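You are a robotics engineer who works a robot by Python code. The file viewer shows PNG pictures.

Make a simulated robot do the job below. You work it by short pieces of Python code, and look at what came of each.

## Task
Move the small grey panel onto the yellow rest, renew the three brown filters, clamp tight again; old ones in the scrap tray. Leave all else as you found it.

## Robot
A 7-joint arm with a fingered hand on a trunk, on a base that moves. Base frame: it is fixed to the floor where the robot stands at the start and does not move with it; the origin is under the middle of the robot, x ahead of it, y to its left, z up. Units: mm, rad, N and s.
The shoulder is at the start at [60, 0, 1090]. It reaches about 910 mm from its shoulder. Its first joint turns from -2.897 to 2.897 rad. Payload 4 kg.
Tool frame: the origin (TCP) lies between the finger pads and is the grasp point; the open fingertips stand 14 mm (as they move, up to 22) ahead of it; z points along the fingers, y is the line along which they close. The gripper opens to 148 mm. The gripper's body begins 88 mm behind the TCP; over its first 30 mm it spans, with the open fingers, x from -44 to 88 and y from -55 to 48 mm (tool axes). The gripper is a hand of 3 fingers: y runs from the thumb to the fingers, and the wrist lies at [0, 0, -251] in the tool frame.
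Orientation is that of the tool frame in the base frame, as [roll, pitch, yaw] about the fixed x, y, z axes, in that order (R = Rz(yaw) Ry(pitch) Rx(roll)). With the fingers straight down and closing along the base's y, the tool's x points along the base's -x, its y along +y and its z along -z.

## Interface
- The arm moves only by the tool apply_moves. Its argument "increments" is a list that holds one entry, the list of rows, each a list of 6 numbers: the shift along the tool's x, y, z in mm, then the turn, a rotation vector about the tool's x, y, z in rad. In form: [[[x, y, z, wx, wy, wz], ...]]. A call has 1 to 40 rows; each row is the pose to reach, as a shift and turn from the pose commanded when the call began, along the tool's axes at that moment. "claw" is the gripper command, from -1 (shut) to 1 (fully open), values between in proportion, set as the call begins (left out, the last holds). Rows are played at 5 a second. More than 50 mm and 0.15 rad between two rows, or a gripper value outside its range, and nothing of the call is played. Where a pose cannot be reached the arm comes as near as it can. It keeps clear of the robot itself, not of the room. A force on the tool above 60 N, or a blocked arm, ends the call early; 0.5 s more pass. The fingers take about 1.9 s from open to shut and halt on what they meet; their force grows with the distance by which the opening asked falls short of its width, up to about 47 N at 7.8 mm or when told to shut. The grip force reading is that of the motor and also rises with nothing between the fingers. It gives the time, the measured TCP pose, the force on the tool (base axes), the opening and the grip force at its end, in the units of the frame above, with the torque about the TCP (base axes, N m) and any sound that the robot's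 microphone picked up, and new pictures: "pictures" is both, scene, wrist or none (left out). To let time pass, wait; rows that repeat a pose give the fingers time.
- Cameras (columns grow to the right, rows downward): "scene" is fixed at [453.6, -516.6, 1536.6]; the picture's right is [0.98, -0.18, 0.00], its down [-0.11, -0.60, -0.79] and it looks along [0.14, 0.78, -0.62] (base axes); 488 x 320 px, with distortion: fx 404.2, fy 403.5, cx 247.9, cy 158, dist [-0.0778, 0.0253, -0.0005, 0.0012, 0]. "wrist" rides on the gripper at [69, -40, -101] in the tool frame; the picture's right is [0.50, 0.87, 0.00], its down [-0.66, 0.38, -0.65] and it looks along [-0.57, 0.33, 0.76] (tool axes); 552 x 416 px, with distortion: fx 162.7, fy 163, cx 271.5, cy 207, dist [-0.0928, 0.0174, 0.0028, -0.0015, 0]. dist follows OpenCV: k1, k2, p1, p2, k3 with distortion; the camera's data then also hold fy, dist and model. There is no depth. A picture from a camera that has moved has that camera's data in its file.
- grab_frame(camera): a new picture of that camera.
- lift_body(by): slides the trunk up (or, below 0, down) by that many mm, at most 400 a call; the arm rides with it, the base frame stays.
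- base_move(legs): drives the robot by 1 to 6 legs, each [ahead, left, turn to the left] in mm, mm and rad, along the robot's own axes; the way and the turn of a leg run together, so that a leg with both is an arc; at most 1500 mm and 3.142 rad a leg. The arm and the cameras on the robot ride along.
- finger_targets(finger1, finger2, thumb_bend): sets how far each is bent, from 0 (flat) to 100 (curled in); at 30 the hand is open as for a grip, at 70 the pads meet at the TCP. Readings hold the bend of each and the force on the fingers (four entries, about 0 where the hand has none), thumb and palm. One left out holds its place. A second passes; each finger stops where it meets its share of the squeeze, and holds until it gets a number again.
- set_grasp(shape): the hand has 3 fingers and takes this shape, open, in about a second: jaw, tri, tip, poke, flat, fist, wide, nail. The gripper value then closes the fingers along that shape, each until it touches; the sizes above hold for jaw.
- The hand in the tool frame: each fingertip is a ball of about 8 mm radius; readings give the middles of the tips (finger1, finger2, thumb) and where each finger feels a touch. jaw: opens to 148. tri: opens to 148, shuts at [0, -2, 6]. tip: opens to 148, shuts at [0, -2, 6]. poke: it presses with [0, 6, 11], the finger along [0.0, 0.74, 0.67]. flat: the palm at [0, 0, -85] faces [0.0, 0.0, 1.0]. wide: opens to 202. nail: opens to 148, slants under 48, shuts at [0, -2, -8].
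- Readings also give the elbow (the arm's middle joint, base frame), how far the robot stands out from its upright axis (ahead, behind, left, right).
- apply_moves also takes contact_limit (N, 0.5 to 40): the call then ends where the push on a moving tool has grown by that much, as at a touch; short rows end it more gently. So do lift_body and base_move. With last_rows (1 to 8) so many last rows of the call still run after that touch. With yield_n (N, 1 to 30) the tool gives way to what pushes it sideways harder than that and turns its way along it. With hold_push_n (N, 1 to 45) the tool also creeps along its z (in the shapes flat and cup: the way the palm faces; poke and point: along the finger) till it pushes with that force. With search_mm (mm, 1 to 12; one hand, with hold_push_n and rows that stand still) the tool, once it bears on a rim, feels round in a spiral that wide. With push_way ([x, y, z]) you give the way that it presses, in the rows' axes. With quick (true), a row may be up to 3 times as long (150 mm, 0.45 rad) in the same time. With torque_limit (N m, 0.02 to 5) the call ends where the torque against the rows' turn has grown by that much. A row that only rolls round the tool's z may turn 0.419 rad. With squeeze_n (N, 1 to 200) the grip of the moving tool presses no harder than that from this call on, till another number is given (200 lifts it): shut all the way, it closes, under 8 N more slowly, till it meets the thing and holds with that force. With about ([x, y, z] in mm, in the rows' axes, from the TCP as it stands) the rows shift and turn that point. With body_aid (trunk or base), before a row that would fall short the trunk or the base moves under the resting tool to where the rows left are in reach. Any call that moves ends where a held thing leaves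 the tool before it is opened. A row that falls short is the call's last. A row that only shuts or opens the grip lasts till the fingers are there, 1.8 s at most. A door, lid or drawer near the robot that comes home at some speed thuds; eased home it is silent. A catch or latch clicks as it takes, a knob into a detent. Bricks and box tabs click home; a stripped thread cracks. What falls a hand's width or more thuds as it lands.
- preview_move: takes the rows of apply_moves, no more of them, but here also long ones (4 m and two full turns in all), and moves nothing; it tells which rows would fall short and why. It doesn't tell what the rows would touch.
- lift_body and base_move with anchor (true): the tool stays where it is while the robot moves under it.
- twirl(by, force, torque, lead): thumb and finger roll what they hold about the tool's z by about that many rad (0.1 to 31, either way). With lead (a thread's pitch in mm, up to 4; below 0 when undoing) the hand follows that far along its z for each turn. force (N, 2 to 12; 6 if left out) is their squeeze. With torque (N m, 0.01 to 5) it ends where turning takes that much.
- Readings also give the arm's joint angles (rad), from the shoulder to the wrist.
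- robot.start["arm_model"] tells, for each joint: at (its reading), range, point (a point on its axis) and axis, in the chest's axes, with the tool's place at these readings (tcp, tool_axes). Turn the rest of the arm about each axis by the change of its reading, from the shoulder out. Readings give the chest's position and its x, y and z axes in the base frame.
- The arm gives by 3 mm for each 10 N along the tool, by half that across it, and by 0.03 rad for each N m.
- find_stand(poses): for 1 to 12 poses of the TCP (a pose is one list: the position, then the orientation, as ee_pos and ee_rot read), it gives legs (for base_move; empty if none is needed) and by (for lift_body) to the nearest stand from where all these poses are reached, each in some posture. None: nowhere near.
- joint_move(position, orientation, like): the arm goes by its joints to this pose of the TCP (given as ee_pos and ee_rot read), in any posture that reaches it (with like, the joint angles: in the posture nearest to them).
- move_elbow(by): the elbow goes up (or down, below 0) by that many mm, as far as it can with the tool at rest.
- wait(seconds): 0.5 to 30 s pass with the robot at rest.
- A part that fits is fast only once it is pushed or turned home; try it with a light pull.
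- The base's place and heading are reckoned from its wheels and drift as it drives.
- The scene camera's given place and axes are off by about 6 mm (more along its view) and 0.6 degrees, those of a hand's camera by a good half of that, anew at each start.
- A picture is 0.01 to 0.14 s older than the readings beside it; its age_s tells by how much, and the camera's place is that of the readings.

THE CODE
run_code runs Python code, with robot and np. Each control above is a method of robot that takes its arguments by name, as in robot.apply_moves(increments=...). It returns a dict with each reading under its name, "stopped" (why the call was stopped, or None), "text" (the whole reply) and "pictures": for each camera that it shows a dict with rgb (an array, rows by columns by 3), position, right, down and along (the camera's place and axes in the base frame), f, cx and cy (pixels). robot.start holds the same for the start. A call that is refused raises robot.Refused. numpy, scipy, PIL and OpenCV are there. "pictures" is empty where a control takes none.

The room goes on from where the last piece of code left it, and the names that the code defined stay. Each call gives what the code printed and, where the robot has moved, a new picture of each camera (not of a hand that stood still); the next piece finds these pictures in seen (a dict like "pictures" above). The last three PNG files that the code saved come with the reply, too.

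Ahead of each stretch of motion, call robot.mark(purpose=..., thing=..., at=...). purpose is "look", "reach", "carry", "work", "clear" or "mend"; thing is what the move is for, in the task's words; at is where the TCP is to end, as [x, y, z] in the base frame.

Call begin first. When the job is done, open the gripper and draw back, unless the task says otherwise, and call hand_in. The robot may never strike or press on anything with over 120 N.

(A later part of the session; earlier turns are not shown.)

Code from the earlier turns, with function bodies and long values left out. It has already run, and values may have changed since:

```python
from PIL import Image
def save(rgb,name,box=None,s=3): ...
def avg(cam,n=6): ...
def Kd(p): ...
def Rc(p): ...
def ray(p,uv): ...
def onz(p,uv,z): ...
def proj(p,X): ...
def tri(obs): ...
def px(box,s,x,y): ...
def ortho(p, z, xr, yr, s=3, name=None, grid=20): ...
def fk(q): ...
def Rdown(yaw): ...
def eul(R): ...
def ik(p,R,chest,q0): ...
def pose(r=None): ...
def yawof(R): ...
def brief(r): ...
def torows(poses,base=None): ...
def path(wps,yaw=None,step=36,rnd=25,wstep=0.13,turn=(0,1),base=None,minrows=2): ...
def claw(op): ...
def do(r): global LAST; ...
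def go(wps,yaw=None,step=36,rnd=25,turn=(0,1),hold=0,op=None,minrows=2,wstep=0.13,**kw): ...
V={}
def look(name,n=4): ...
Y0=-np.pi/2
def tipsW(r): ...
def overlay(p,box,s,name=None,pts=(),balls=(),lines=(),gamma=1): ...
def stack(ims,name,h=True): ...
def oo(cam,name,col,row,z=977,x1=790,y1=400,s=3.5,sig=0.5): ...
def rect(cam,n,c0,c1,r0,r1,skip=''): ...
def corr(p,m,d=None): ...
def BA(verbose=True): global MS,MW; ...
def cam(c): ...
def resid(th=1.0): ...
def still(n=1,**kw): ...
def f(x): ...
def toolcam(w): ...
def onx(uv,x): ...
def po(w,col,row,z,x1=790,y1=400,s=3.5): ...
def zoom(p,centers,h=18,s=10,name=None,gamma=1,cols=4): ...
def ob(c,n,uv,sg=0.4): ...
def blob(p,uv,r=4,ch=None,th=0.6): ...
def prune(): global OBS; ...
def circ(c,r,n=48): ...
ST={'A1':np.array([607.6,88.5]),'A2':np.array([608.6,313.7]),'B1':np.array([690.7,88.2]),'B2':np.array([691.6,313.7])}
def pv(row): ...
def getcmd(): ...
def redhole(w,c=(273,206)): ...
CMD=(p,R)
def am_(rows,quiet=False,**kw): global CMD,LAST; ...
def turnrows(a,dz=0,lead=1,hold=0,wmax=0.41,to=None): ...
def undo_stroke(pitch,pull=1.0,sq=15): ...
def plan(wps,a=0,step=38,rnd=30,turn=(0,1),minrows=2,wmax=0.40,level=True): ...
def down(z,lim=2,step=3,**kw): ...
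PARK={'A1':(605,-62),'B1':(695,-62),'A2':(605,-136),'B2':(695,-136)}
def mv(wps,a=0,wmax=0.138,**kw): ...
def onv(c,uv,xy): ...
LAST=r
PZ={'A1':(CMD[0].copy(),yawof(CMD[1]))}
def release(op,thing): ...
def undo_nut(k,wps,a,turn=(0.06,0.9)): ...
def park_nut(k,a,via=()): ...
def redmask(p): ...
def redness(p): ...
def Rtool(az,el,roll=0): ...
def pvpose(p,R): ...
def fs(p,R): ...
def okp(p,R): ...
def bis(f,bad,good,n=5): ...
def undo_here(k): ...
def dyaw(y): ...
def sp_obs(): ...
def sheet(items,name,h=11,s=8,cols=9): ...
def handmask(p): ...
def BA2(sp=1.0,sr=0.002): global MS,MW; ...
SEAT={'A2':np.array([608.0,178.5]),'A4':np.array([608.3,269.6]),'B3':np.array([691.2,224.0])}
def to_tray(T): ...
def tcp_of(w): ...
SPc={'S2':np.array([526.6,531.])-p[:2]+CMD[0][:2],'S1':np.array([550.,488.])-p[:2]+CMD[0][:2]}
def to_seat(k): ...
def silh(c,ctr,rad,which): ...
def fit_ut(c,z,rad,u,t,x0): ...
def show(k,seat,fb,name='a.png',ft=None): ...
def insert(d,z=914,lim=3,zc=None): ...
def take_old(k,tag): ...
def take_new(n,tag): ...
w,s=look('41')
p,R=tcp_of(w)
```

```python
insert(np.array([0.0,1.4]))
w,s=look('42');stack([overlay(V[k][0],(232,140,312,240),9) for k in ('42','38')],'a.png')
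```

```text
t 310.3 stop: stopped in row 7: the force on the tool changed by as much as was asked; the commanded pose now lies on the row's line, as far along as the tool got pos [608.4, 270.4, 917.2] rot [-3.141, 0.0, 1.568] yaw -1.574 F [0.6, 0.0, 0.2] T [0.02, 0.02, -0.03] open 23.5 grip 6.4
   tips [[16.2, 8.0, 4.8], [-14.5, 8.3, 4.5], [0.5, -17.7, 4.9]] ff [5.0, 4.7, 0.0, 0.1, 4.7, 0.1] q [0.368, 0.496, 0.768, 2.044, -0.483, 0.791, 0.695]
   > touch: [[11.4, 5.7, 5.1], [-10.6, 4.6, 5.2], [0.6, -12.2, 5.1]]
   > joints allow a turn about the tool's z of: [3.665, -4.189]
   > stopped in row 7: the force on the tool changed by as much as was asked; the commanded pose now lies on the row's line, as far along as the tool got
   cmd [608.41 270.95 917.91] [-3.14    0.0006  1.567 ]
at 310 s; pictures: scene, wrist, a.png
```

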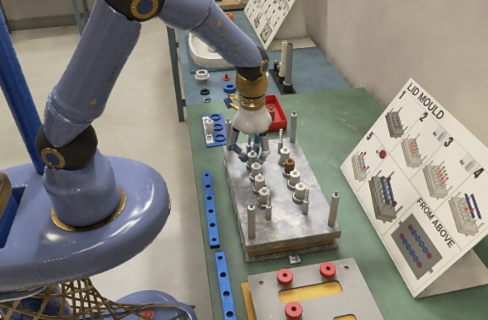

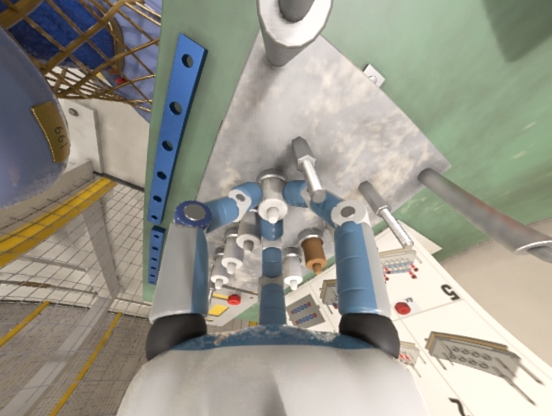

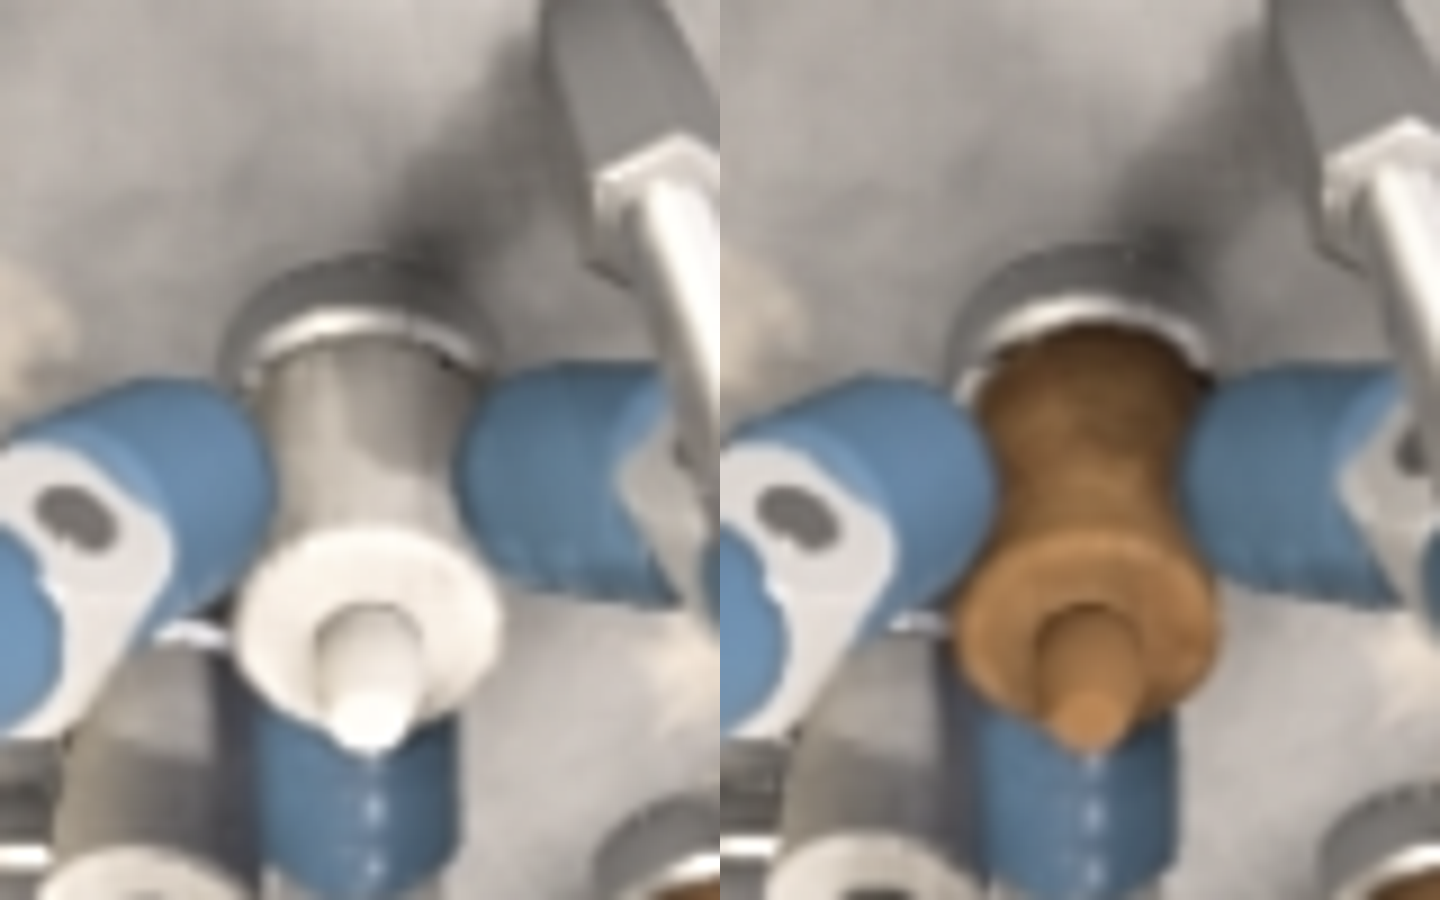

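```python
release(34,'new filter')
if take_old('B3','43'):
    robot.mark(purpose='carry',thing='brown filter',at=[688,540,861])
    if to_tray((688,540)) and 857<LAST['ee_pos'][2]<866:
        release(33,'brown filter')
        if take_new('S2','44'): to_seat('B3')
w,s=look('45');p,R=tcp_of(w);print(p.round(1))
stack([overlay(V['43'][0],(232,140,312,240),7),show('45',SEAT['B3'],p[:2],None)],'a.png');save(s['rgb'],'c.png',(170,20,380,220),6)
```

```text
t 311.8 None pos [608.5, 270.4, 917.1] cmd [608.4 270.9 917.9] yaw -1.57 F [-0.9, 0.1, 0.4] Tz 0.0 op 35.3 g 0.1 q7 0.695 ['mean force: [-0.1, 0.02, 0.33]']
t 314.3 stop: None pos [690.6, 222.3, 918.7] rot [-3.141, 0.0, 1.568] yaw -1.574 F [-0.5, 0.2, 0.3] T [0.01, 0.01, -0.02] open 34.5 grip 0.1
   tips [[21.4, 12.1, 6.9], [-19.9, 11.5, 6.5], [-0.2, -24.4, 6.5]] ff [0.1, 0.0, 0.0, 0.1, 0.0, 0.0] q [0.4, 0.658, 0.712, 1.754, -0.522, 0.93, 0.534]
   > joints allow a turn about the tool's z of: [3.665, -4.014]
   cmd [691.2 224.  919. ] [3.1416 0.     1.567 ]
t 315.3 stop: None pos [690.7, 222.4, 918.9] rot [-3.141, 0.0, 1.568] yaw -1.574 F [0.2, 1.0, -0.4] T [0.0, -0.02, 0.01] open 24.4 grip 5.8
   tips [[15.7, 9.0, 5.2], [-13.9, 8.1, 5.4], [-0.3, -18.7, 4.5]] ff [4.6, 4.4, 0.0, 0.1, 4.0, 0.1] q [0.4, 0.658, 0.712, 1.754, -0.522, 0.929, 0.534]
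   > mean force: [0.06, 0.3, -0.13]
   > touch: [[11.5, 4.6, 4.9], [-10.0, 4.5, 5.1], [1.4, -12.6, 5.2]]
   > joints allow a turn about the tool's z of: [3.665, -4.014]
   cmd [691.2 224.  919. ] [3.1416 0.     1.567 ]
t 318.9 stop: None pos [688.4, 538.9, 868.8] rot [-3.141, 0.002, 1.568] yaw -1.574 F [0.5, -0.2, -0.7] T [0.02, 0.02, -0.02] open 23.7 grip 5.6
   tips [[15.7, 9.0, 5.2], [-15.0, 7.8, 5.2], [-0.3, -18.7, 4.5]] ff [4.5, 4.7, 0.0, 0.0, 3.9, 0.0] q [-0.367, 1.063, 0.634, 1.114, -0.606, 1.143, 0.993]
   > touch: [[11.1, 6.2, 5.8], [-9.1, 5.1, 4.8], [1.0, -11.7, 4.3]]
   > joints allow a turn about the tool's z of: [2.618, -4.189]
   cmd [688. 540. 870.] [3.1416 0.     1.567 ]
t 320.6 stop: stopped in row 6: the force on the tool changed by as much as was asked; the commanded pose now lies on the row's line, as far along as the tool got pos [689.7, 540.7, 859.6] rot [-3.141, 0.0, 1.568] yaw -1.574 F [0.2, 0.3, -0.2] T [-0.02, -0.02, 0.0] open 24.0 grip 5.6
   tips [[15.7, 9.0, 5.2], [-14.1, 8.9, 4.9], [-0.3, -18.7, 4.5]] ff [5.2, 4.4, 0.1, 0.0, 4.5, 0.1] q [-0.368, 1.077, 0.625, 1.114, -0.607, 1.126, 0.993]
   > touch: [[12.2, 6.6, 4.4], [-8.5, 4.9, 5.7], [1.4, -11.9, 4.5]]
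   > joints allow a turn about the tool's z of: [2.618, -4.189]
   > stopped in row 6: the force on the tool changed by as much as was asked; the commanded pose now lies on the row's line, as far along as the tool got
   cmd [688.09 540.32 860.23] [ 3.1401 -0.0013  1.5671]
t 321.9 None pos [689.8, 540.8, 859.3] cmd [688.1 540.3 860.2] yaw -1.57 F [-0.8, -0.9, 0.9] Tz -0.03 op 32.5 g 0.0 q7 0.993 ['mean force: [0.2, 0.17, 0.3]']
t 324.5 stop: None pos [525.8, 530.8, 862.0] rot [-3.141, 0.002, 1.568] yaw -1.574 F [0.5, -0.3, 0.2] T [-0.01, 0.01, 0.0] open 31.8 grip 0.1
   tips [[21.2, 11.6, 6.2], [-20.6, 11.4, 5.8], [-0.4, -23.5, 5.9]] ff [0.1, 0.0, 0.0, 0.0, 0.0, 0.1] q [-0.401, 0.764, 0.649, 1.768, -0.607, 0.822, 1.349]
   > joints allow a turn about the tool's z of: [2.967, -4.712]
   cmd [527.08 531.61 862.  ] [3.1416 0.     1.5671]
t 325.9 stop: None pos [525.9, 531.0, 861.7] rot [-3.141, 0.0, 1.568] yaw -1.574 F [0.7, 0.4, -0.9] T [0.0, -0.02, 0.0] open 19.8 grip 4.5
   tips [[15.5, 9.8, 5.7], [-15.1, 9.7, 6.3], [0.3, -16.6, 5.8]] ff [4.4, 3.2, 0.0, 0.0, 4.2, 0.0] q [-0.403, 0.764, 0.648, 1.768, -0.607, 0.82, 1.349]
   > mean force: [0.13, 0.03, 0.34]
   > touch: [[10.8, 6.1, 5.7], [-9.9, 4.4, 6.3], [0.7, -11.7, 6.6]]
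   > joints allow a turn about the tool's z of: [2.967, -4.712]
   cmd [527.08 531.61 862.  ] [3.1416 0.     1.5671]
t 329.5 stop: None pos [689.9, 221.8, 939.5] rot [-3.141, 0.0, 1.568] yaw -1.574 F [-0.3, -0.3, -0.3] T [-0.01, 0.01, 0.02] open 19.8 grip 4.0
   tips [[16.2, 8.5, 6.1], [-14.8, 7.7, 6.1], [0.1, -17.6, 6.2]] ff [4.6, 3.4, 0.0, 0.0, 4.7, 0.1] q [0.374, 0.609, 0.674, 1.74, -0.452, 0.956, 0.482]
   > touch: [[11.0, 5.8, 5.9], [-9.8, 5.1, 6.1], [2.0, -12.4, 5.7]]
   > joints allow a turn about the tool's z of: [3.665, -4.014]
   cmd [691.2 224.  939. ] [3.1416 0.     1.5671]
[690.2 223.1 939.2]
at 330 s; pictures: scene, wrist, a.png, c.png
```

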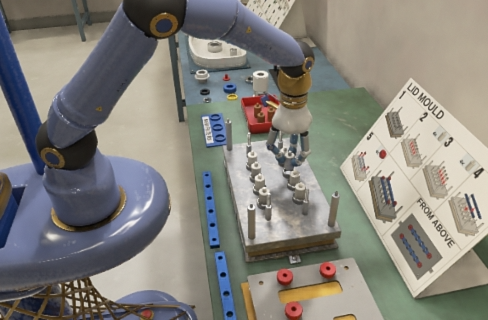

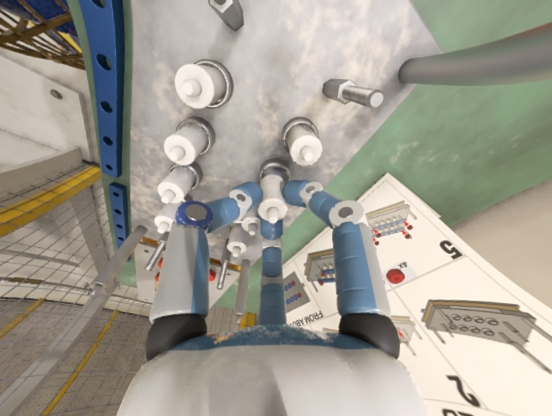

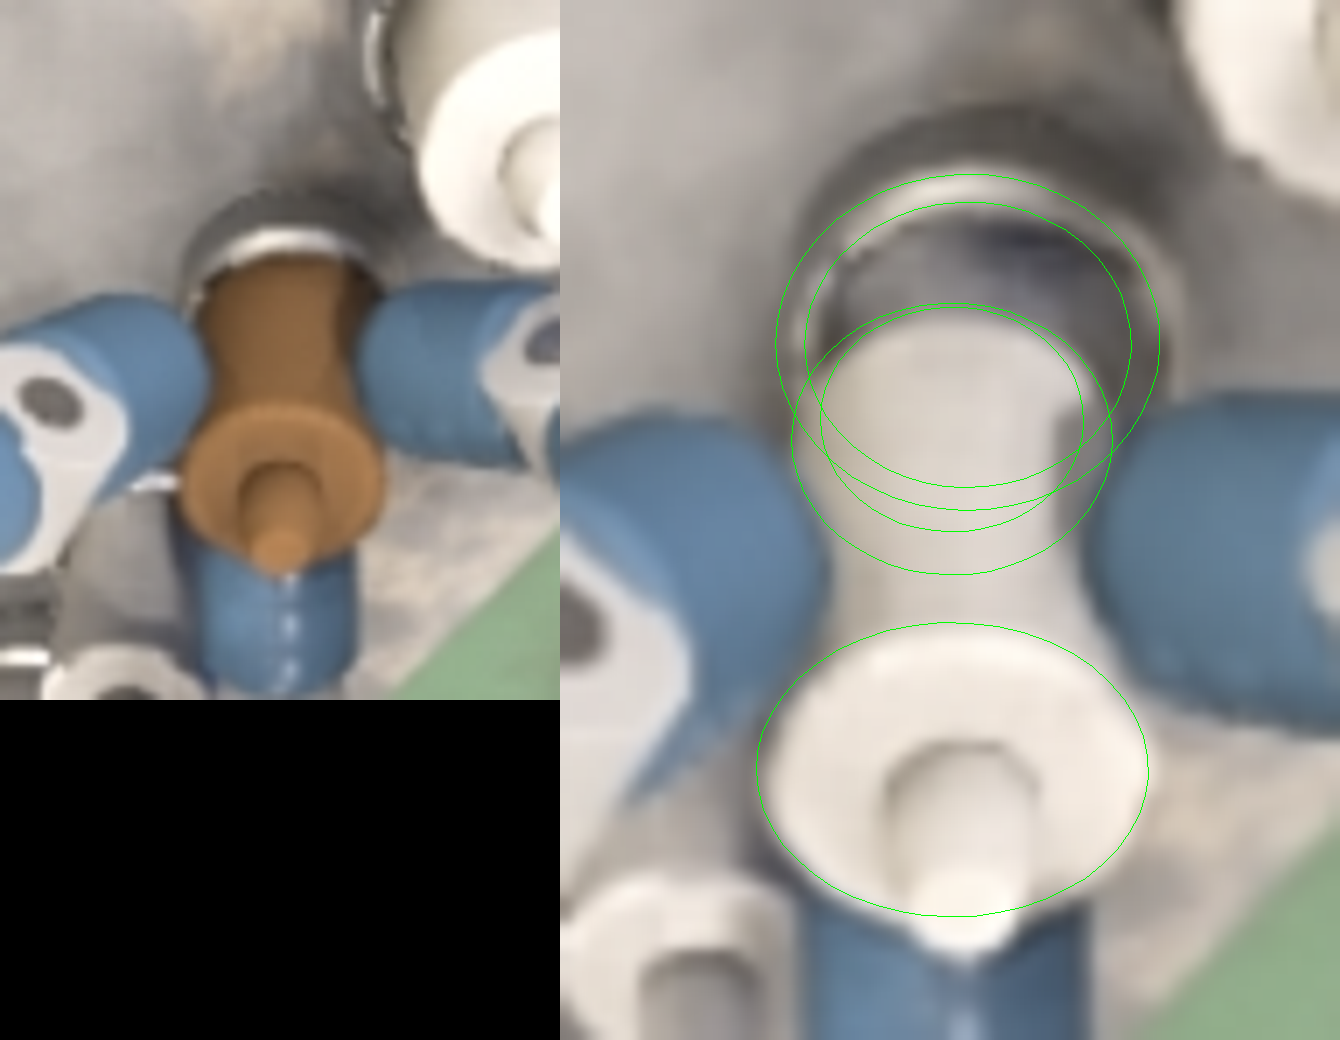

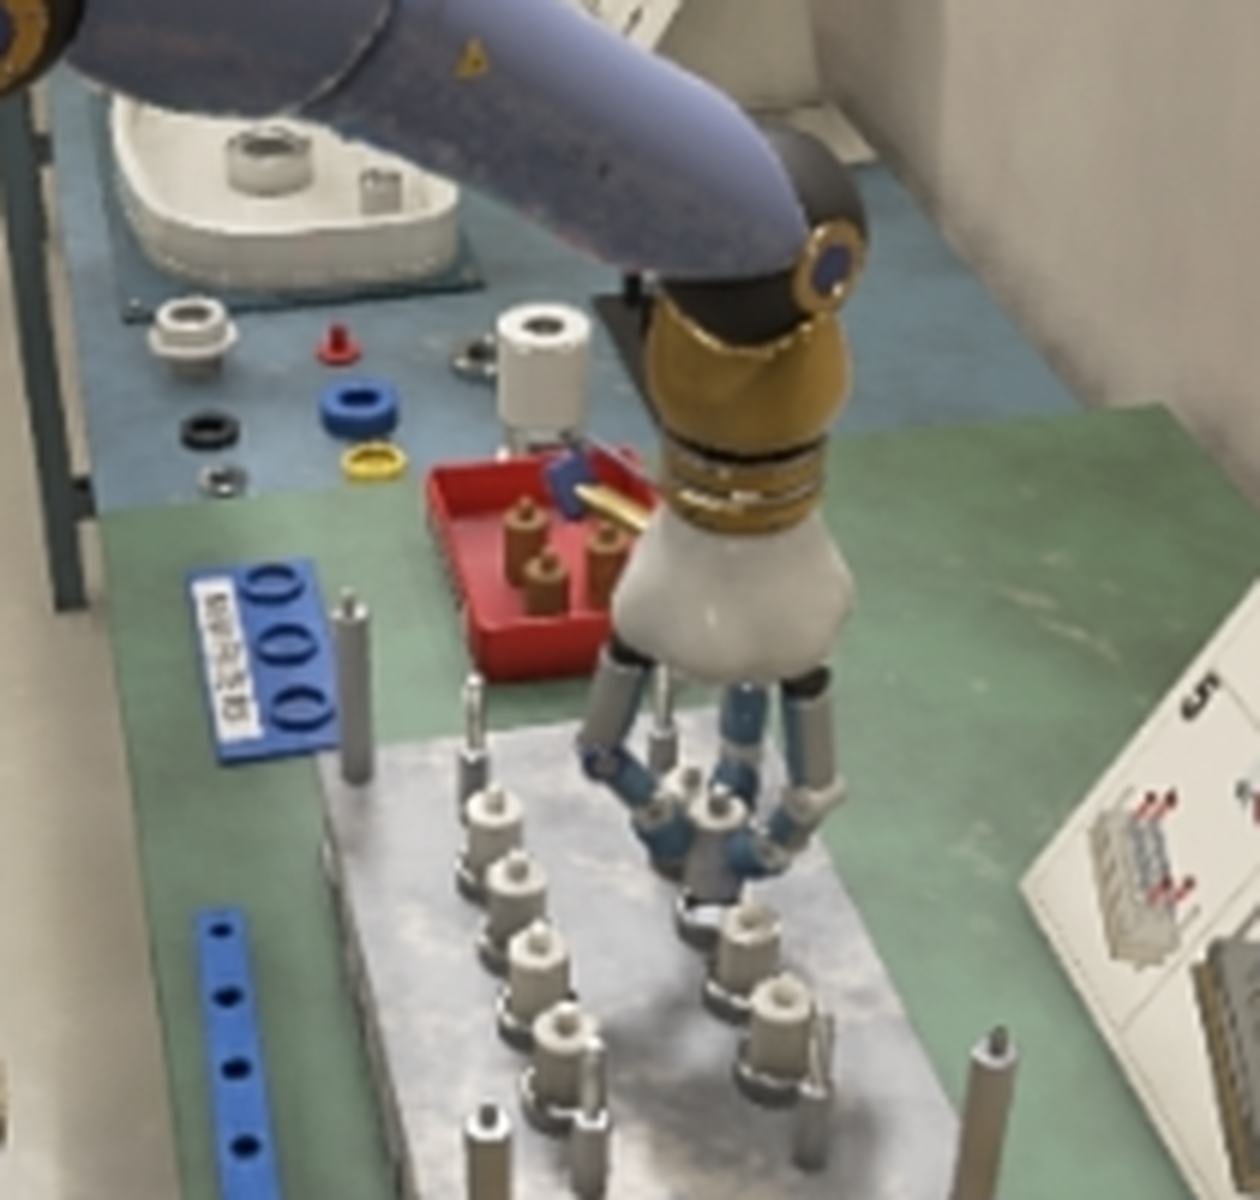

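```python
insert(np.array([0.8,0.5]))
w,s=look('46');stack([overlay(V[k][0],(232,140,312,240),9) for k in ('46','43')],'a.png')
```

```text
t 331.7 stop: stopped in row 7: the force on the tool changed by as much as was asked; the commanded pose now lies on the row's line, as far along as the tool got pos [692.1, 224.7, 916.2] rot [-3.141, 0.0, 1.568] yaw -1.574 F [-0.4, -0.1, 2.0] T [-0.02, 0.0, 0.0] open 20.5 grip 4.6
   tips [[16.2, 8.5, 6.1], [-15.1, 9.0, 6.2], [0.2, -16.5, 6.0]] ff [5.0, 3.9, 0.0, 0.0, 5.2, 0.0] q [0.351, 0.646, 0.644, 1.749, -0.476, 0.909, 0.501]
   > touch: [[11.3, 6.5, 6.4], [-9.9, 5.2, 6.7], [1.2, -11.8, 5.8]]
   > joints allow a turn about the tool's z of: [3.665, -4.014]
   > stopped in row 7: the force on the tool changed by as much as was asked; the commanded pose now lies on the row's line, as far along as the tool got
   cmd [692.16 224.41 917.11] [3.141  0.0002 1.5674]
at 332 s; pictures: scene, wrist, a.png
```

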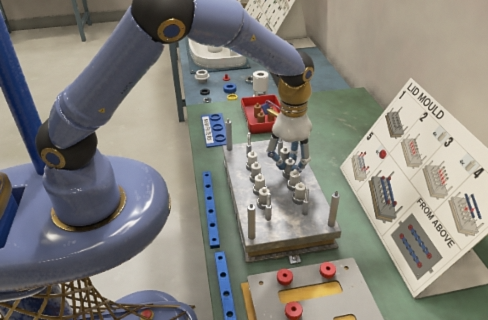

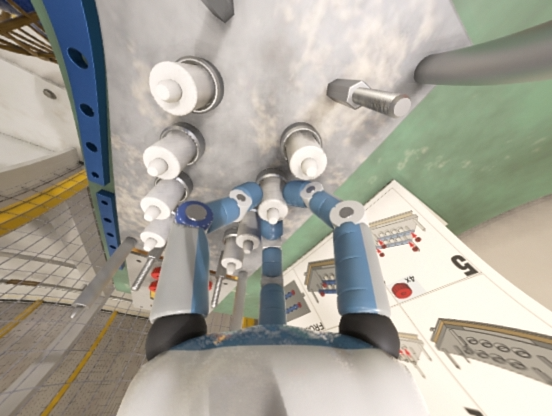

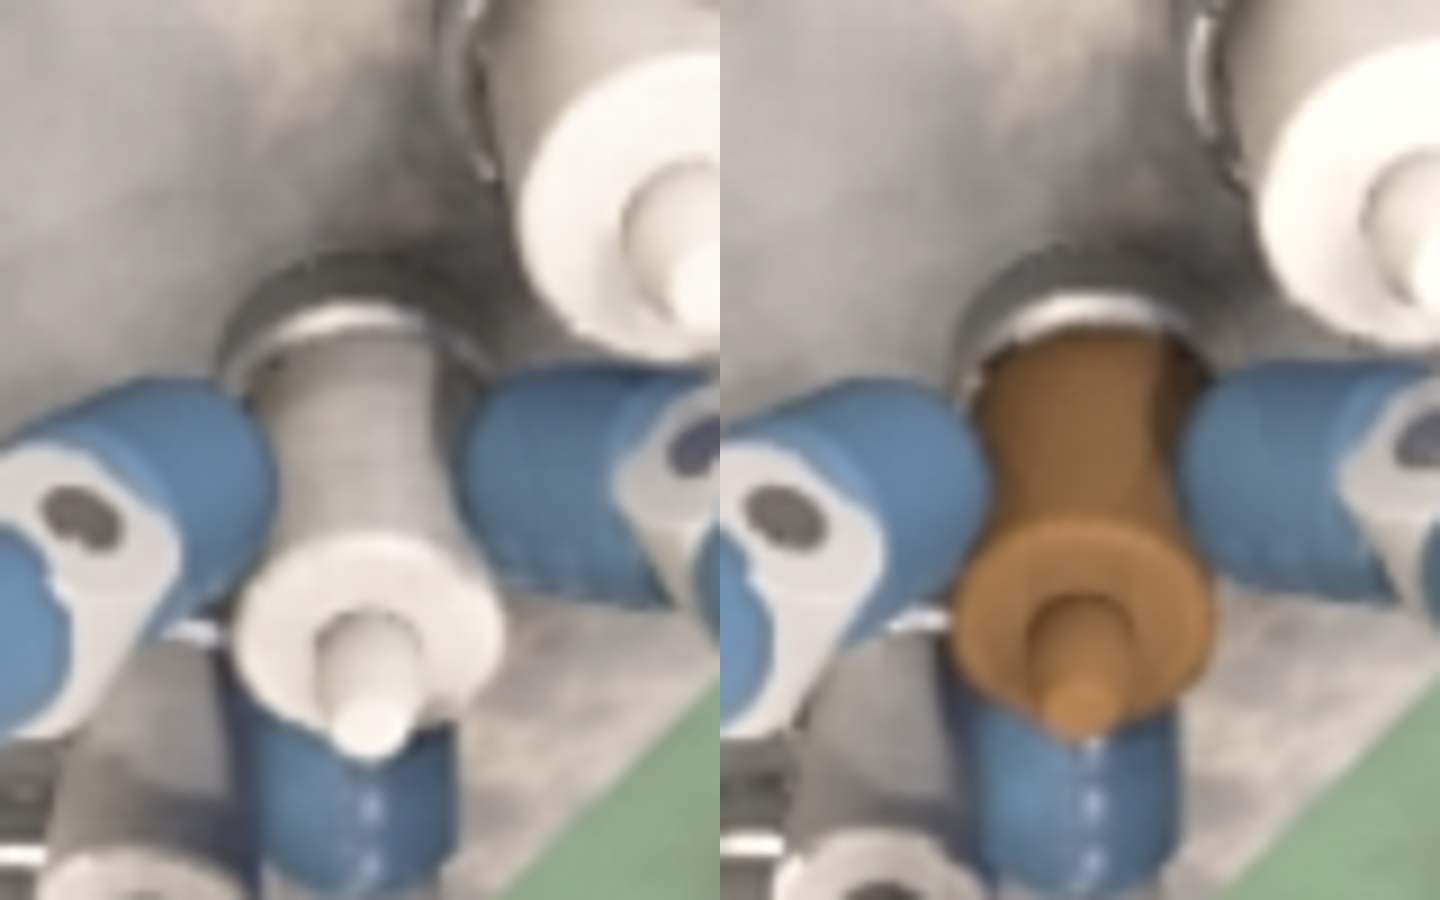

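```python
release(36,'new filter')
x,y=CMD[0][:2]
robot.mark(purpose='reach',thing='clamp bar',at=[494.5,205.5,836])
mv([(x,y,985),(494.3,205.3,985),(494.3,205.3,870)],dyaw(Y0-0.033),rnd=35)
w,s=look('47');p,R=tcp_of(w);print(p.round(1));ortho(cam(w),833.5,(440,560),(50,360),4.5,'b.png',10)
```

```text
t 332.9 None pos [692.0, 224.8, 915.9] cmd [692.2 224.4 917.1] yaw -1.57 F [-0.3, -0.2, -0.2] Tz 0.0 op 36.4 g 0.1 q7 0.501 ['mean force: [-0.14, -0.1, 0.56]']
t 335.7 stop: None pos [491.5, 205.1, 870.1] rot [3.141, -0.003, 1.542] yaw -1.600 F [-0.2, 0.2, -0.8] T [-0.01, -0.02, -0.02] open 36.6 grip 0.0
   tips [[22.0, 13.3, 5.7], [-22.2, 13.4, 6.4], [0.8, -26.2, 6.1]] ff [0.0, 0.0, 0.0, 0.1, 0.0, 0.0] q [0.476, 0.311, 0.672, 2.51, -0.471, 0.428, 0.635]
   > joints allow a turn about the tool's z of: [4.014, -4.363]
   cmd [494.3 205.3 870. ] [3.1416 0.     1.5378]
[493.6 206.  872. ]
at 336 s; pictures: scene, wrist, b.png
```

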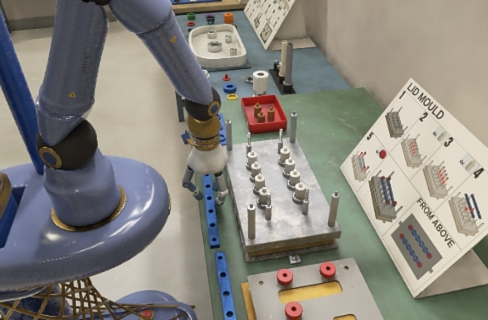

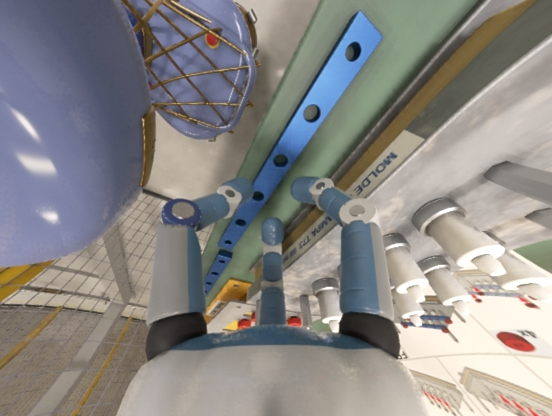

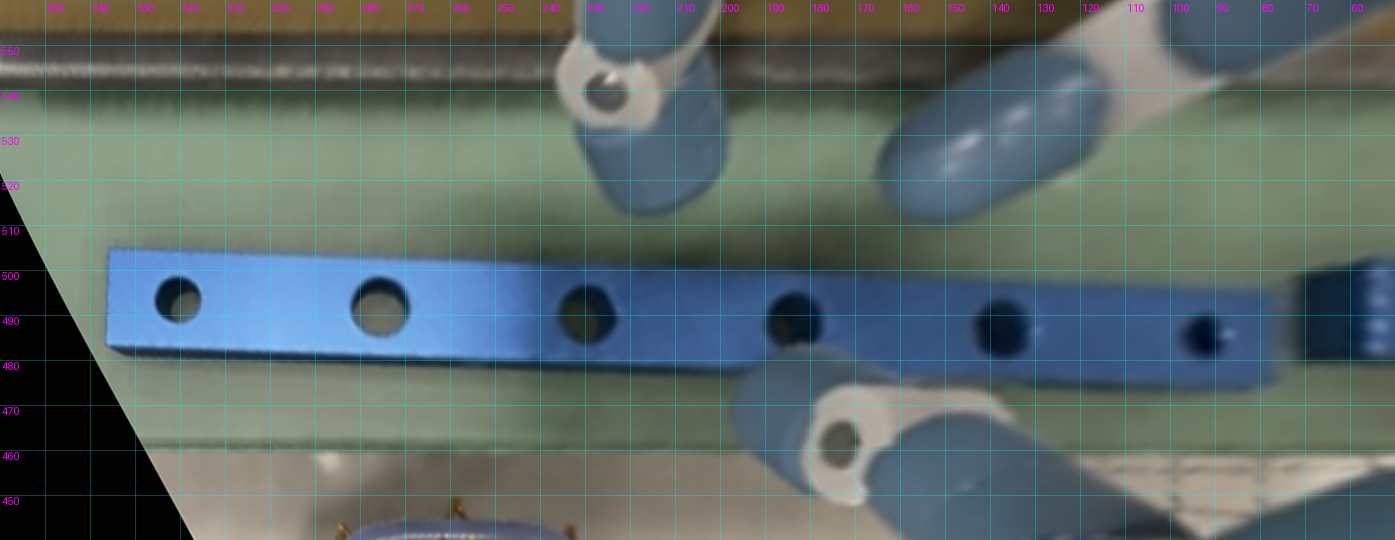

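```python
import inspect
print(ST,SEAT,PARK,PZ)
print(list(V.keys()))
w,s=look('48')
Image.fromarray(w['rgb'].astype(np.uint8)).resize((1104,832),Image.BICUBIC).save('w.png')
Image.fromarray(s['rgb'].astype(np.uint8)).resize((1464,960),Image.BICUBIC).save('s.png')
print(tcp_of(w)[0])
```

```text
{'A1': array([607.6,  88.5]), 'A2': array([608.6, 313.7]), 'B1': array([690.7,  88.2]), 'B2': array([691.6, 313.7])} {'A2': array([608. , 178.5]), 'A4': array([608.3, 269.6]), 'B3': array([691.2, 224. ])} {'A1': (605, -62), 'B1': (695, -62), 'A2': (605, -136), 'B2': (695, -136)} {'A1': (array([604.69919461, -62.10255709, 880.91211349]), -0.3016895096768444), 'B1': (array([695.19746669, -62.1198117 , 880.2236665 ]), -0.249551732587386), 'A2': (array([ 603.78412443, -136.1735104 ,  880.1418642 ]), -0.300304060685632)}
['1', '2', '3', '3b', '4', '5', '6', '7', '8', '9', '10', '11', '12', 'u0', 'u1', '13', '14', '15', '16', '17', '18', '19', '20', '21', '22', '23', '24', '25', '26', '27', '28', '29', '30', '31', '32', '33', '34', '35', '36', '37', '38', '39', '40o', '40', '41', '42', '43', '44o', '44', '45', '46', '47']
[493.61225123 206.01825972 872.00116808]
at 336 s; pictures: w.png, s.png
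```

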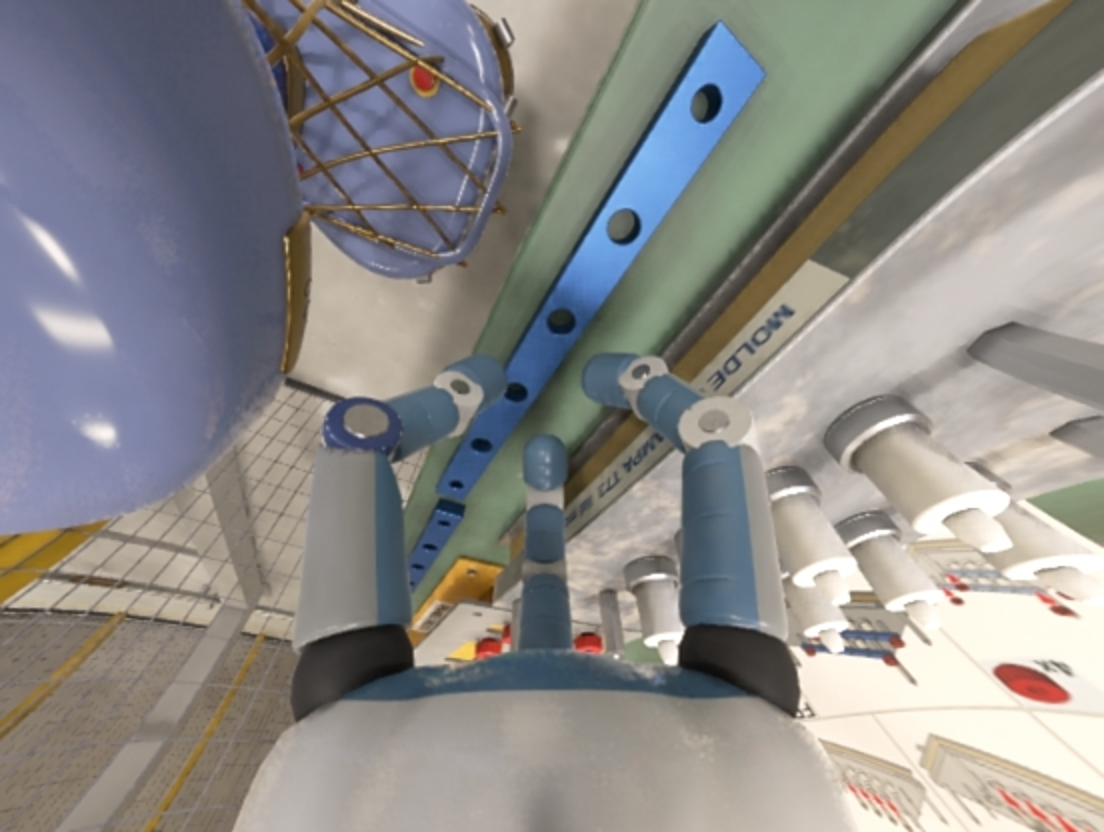

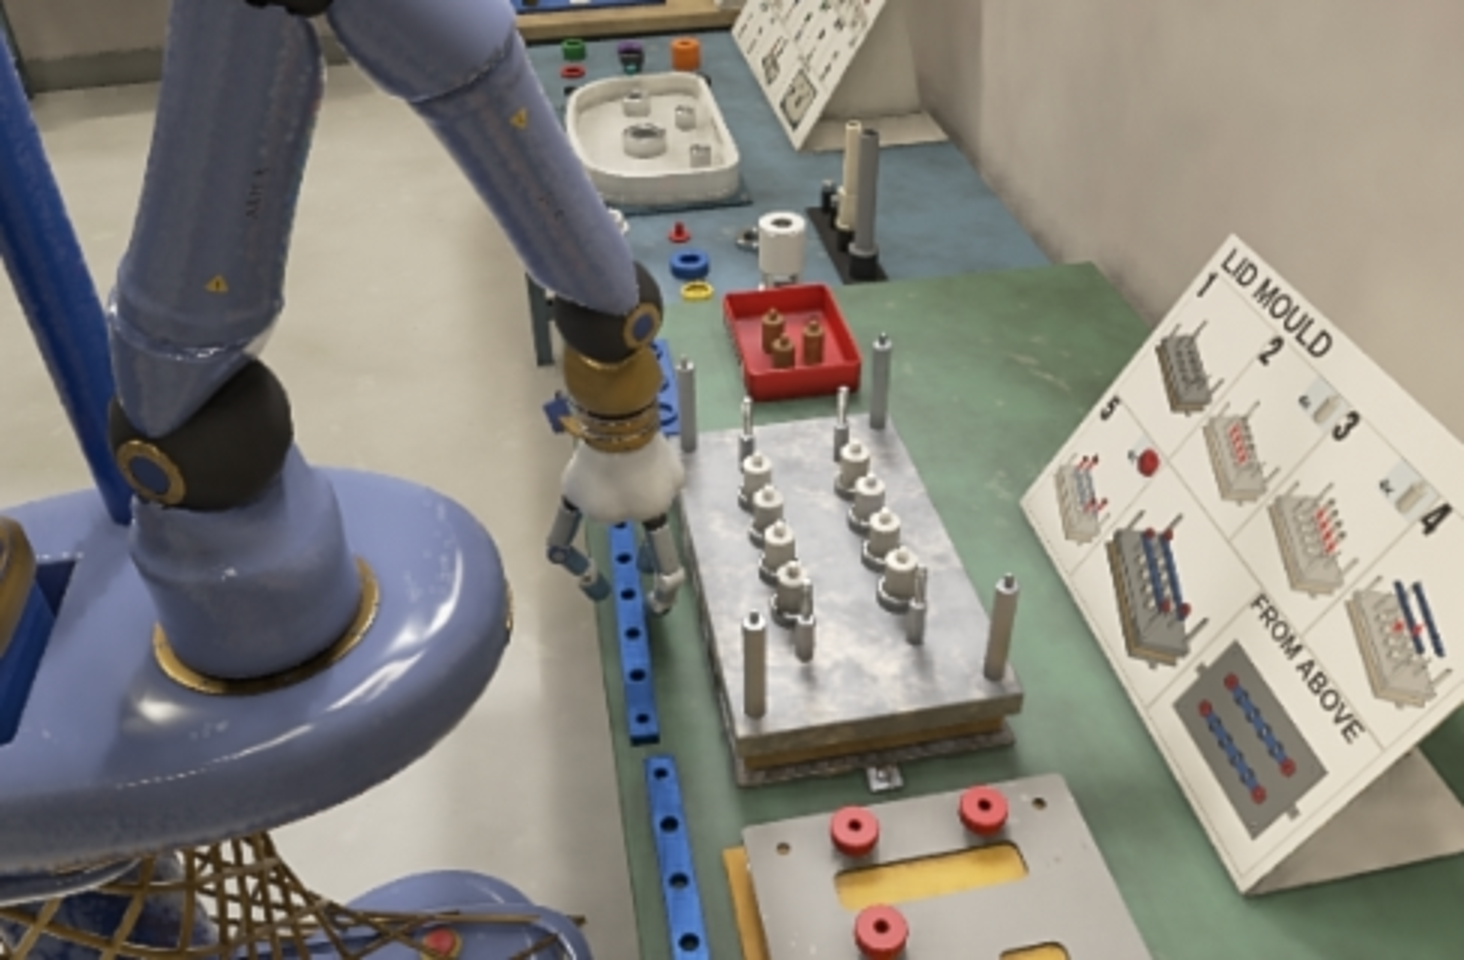

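```python
robot.mark(purpose='reach',thing='clamp bar',at=[495.,206.,836.5])
r=mv([(495.2,205.6,856),(495.2,205.6,836.5)],step=12,rnd=5,op=50,squeeze_n=10,check=False)
w,s=look('49')
print(tcp_of(w)[0])
Image.fromarray(w['rgb'].astype(np.uint8)).resize((1104,832),Image.BICUBIC).save('w.png')
```

```text
t 336.9 stop: None pos [494.1, 206.3, 834.7] rot [3.141, -0.003, 1.542] yaw -1.600 F [0.3, -0.8, 0.0] T [0.01, 0.01, -0.03] open 50.2 grip 0.0
   tips [[29.6, 16.5, 6.1], [-27.9, 16.5, 5.9], [-0.7, -33.4, 5.9]] ff [0.0, 0.0, 0.0, 0.0, 0.0, 0.0] q [0.305, 0.417, 0.489, 2.512, -0.648, 0.318, 0.799]
   > joints allow a turn about the tool's z of: [4.014, -4.363]
   cmd [495.2 205.6 836.5] [3.1416 0.     1.5378]
[494.61212136 206.71728998 837.74019191]
at 337 s; pictures: scene, wrist, w.png
```

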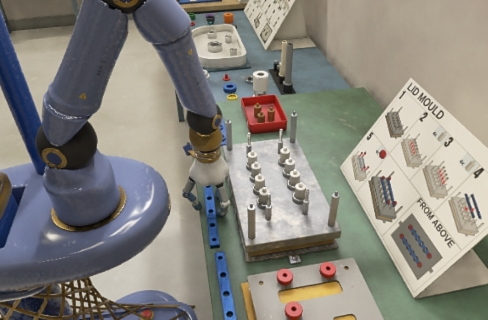

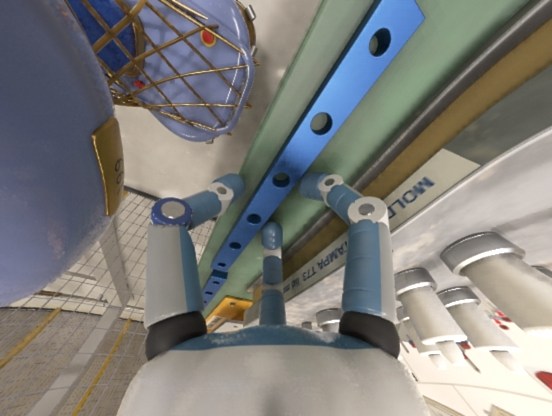

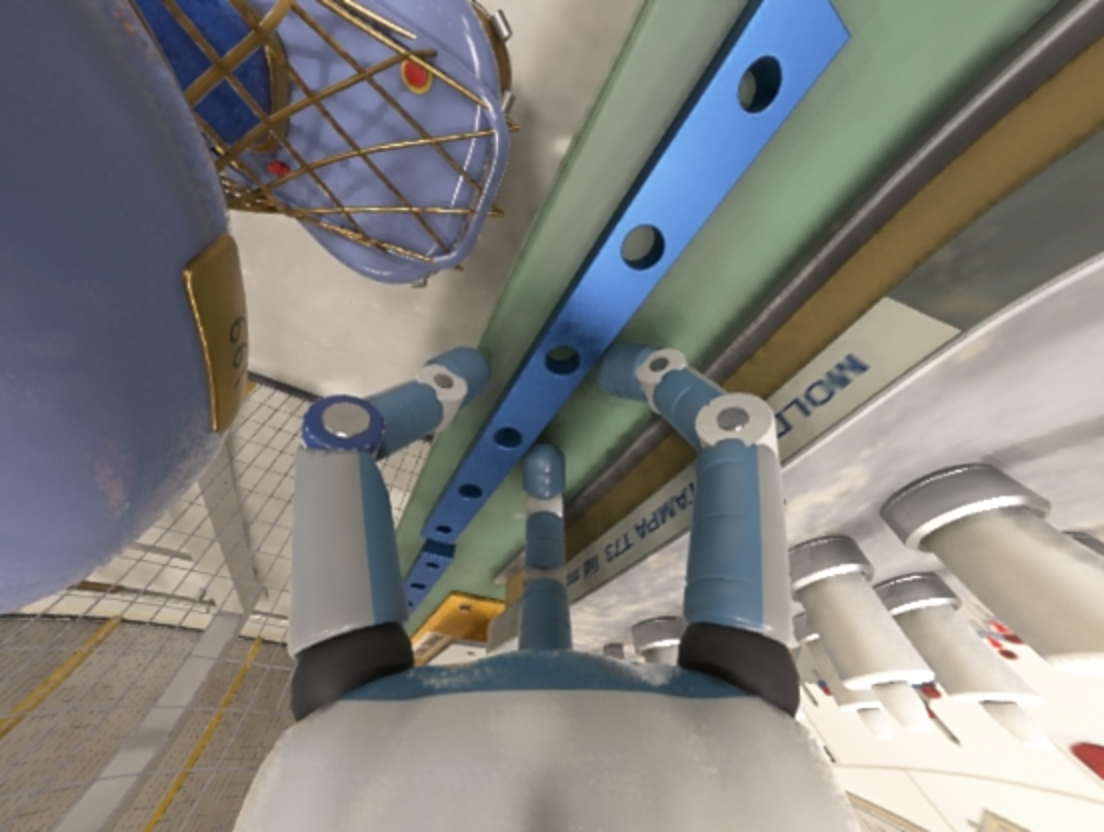

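```python
r=do(robot.finger_targets(finger1=67.5,finger2=67.5,thumb_bend=63))
if min(r['finger forces'][0],r['finger forces'][1])<2: r=do(robot.wait(seconds=0.5))
print(r['bend'])
w,s=look('50')
print(tcp_of(w)[0])
Image.fromarray(w['rgb'].astype(np.uint8)).resize((1104,832),Image.BICUBIC).save('w.png')
```

```text
t 338.2 stop: None pos [493.7, 206.3, 837.8] rot [3.138, -0.004, 1.541] yaw -1.601 F [-1.2, 0.7, 5.8] T [0.12, -0.1, 0.02] open 26.0 grip 7.4
   tips [[23.2, 14.5, 9.3], [-21.3, 14.8, 9.1], [0.3, -21.1, 6.6]] ff [8.3, 2.7, 0.0, 0.0, 4.0, 0.1] q [0.314, 0.412, 0.497, 2.513, -0.642, 0.318, 0.794]
   > mean force: [-0.11, 0.46, 2.25]
   > touch: [[23.0, 11.0, 15.3], [-22.2, 7.9, 12.1], [-0.3, -15.1, 6.0]]
[59.0, 60.0, 63.0]
[494.37959637 206.98168671 838.39576572]
at 338 s; pictures: scene, wrist, w.png
```

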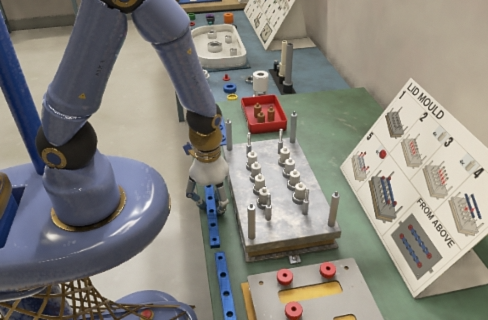

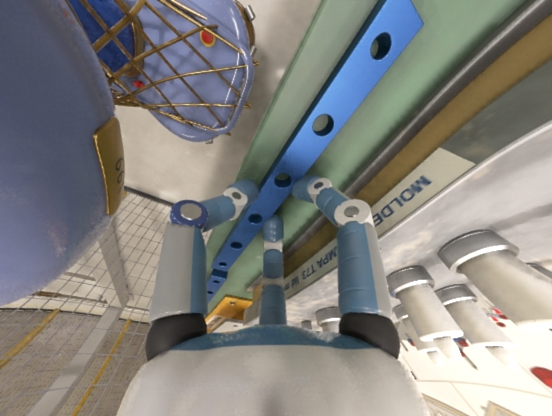

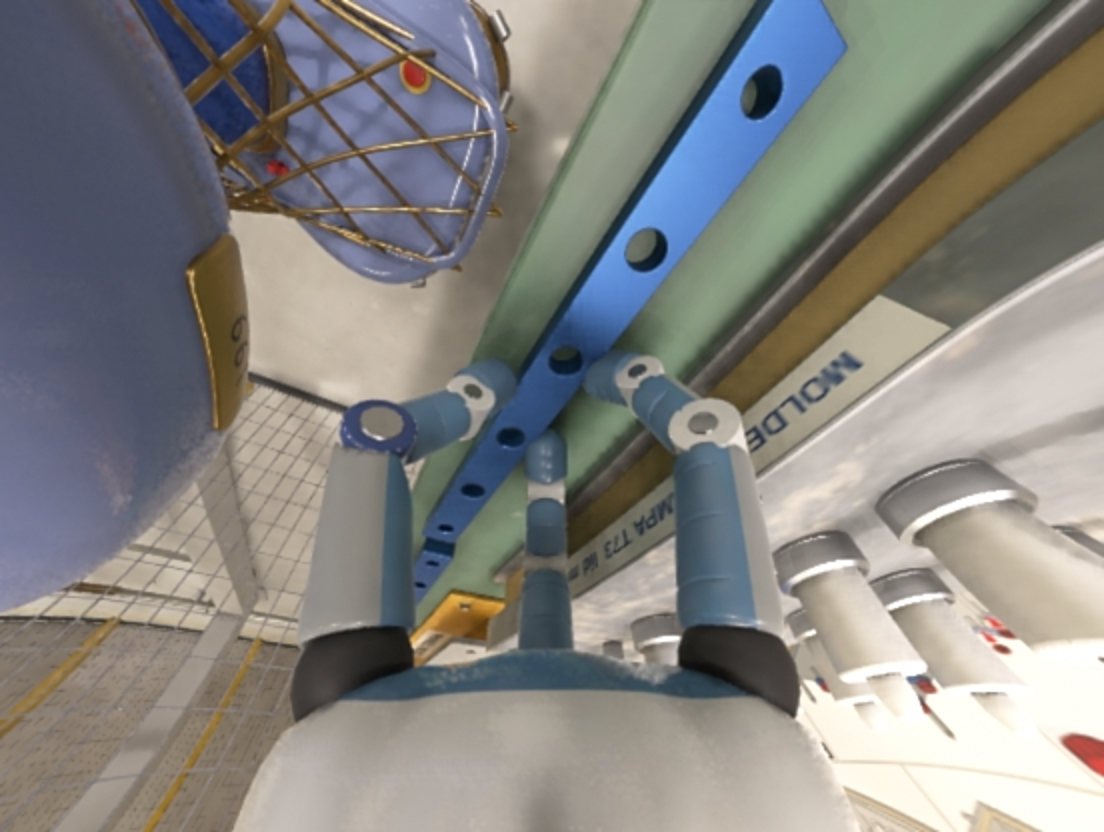

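```python
robot.mark(purpose='carry',thing='clamp bar',at=[613.,201.,975.])
r=mv([(495.2,205.6,858)],step=7,hold=1,check=False)
print(r['bend'])
w,s=look('51')
print(tcp_of(w)[0])
Image.fromarray(w['rgb'].astype(np.uint8)).resize((1104,832),Image.BICUBIC).save('w.png')
overlay(s,(170,150,290,320),6,'s.png')
```

```text
t 339.6 stop: stopped in row 5: the held thing left the tool; the commanded pose is now the measured one pos [492.9, 206.0, 850.3] rot [-3.141, 0.0, 1.541] yaw -1.601 F [0.6, -0.3, 0.3] T [-0.03, -0.03, -0.02] open 25.8 grip 0.1
   tips [[21.1, 14.1, 9.4], [-18.1, 10.2, 7.6], [0.3, -21.1, 6.6]] ff [0.0, 0.1, 0.1, 0.0, 0.0, 0.0] q [0.368, 0.374, 0.56, 2.513, -0.576, 0.361, 0.737]
   > joints allow a turn about the tool's z of: [4.014, -4.363]
   > stopped in row 5: the held thing left the tool; the commanded pose is now the measured one
   cmd [493.79 206.52 850.35] [3.1402 0.     1.5427]
[60.0, 62.0, 63.0]
[493.66280678 206.77803    851.37961838]
at 340 s; pictures: scene, wrist, w.png, s.png
```

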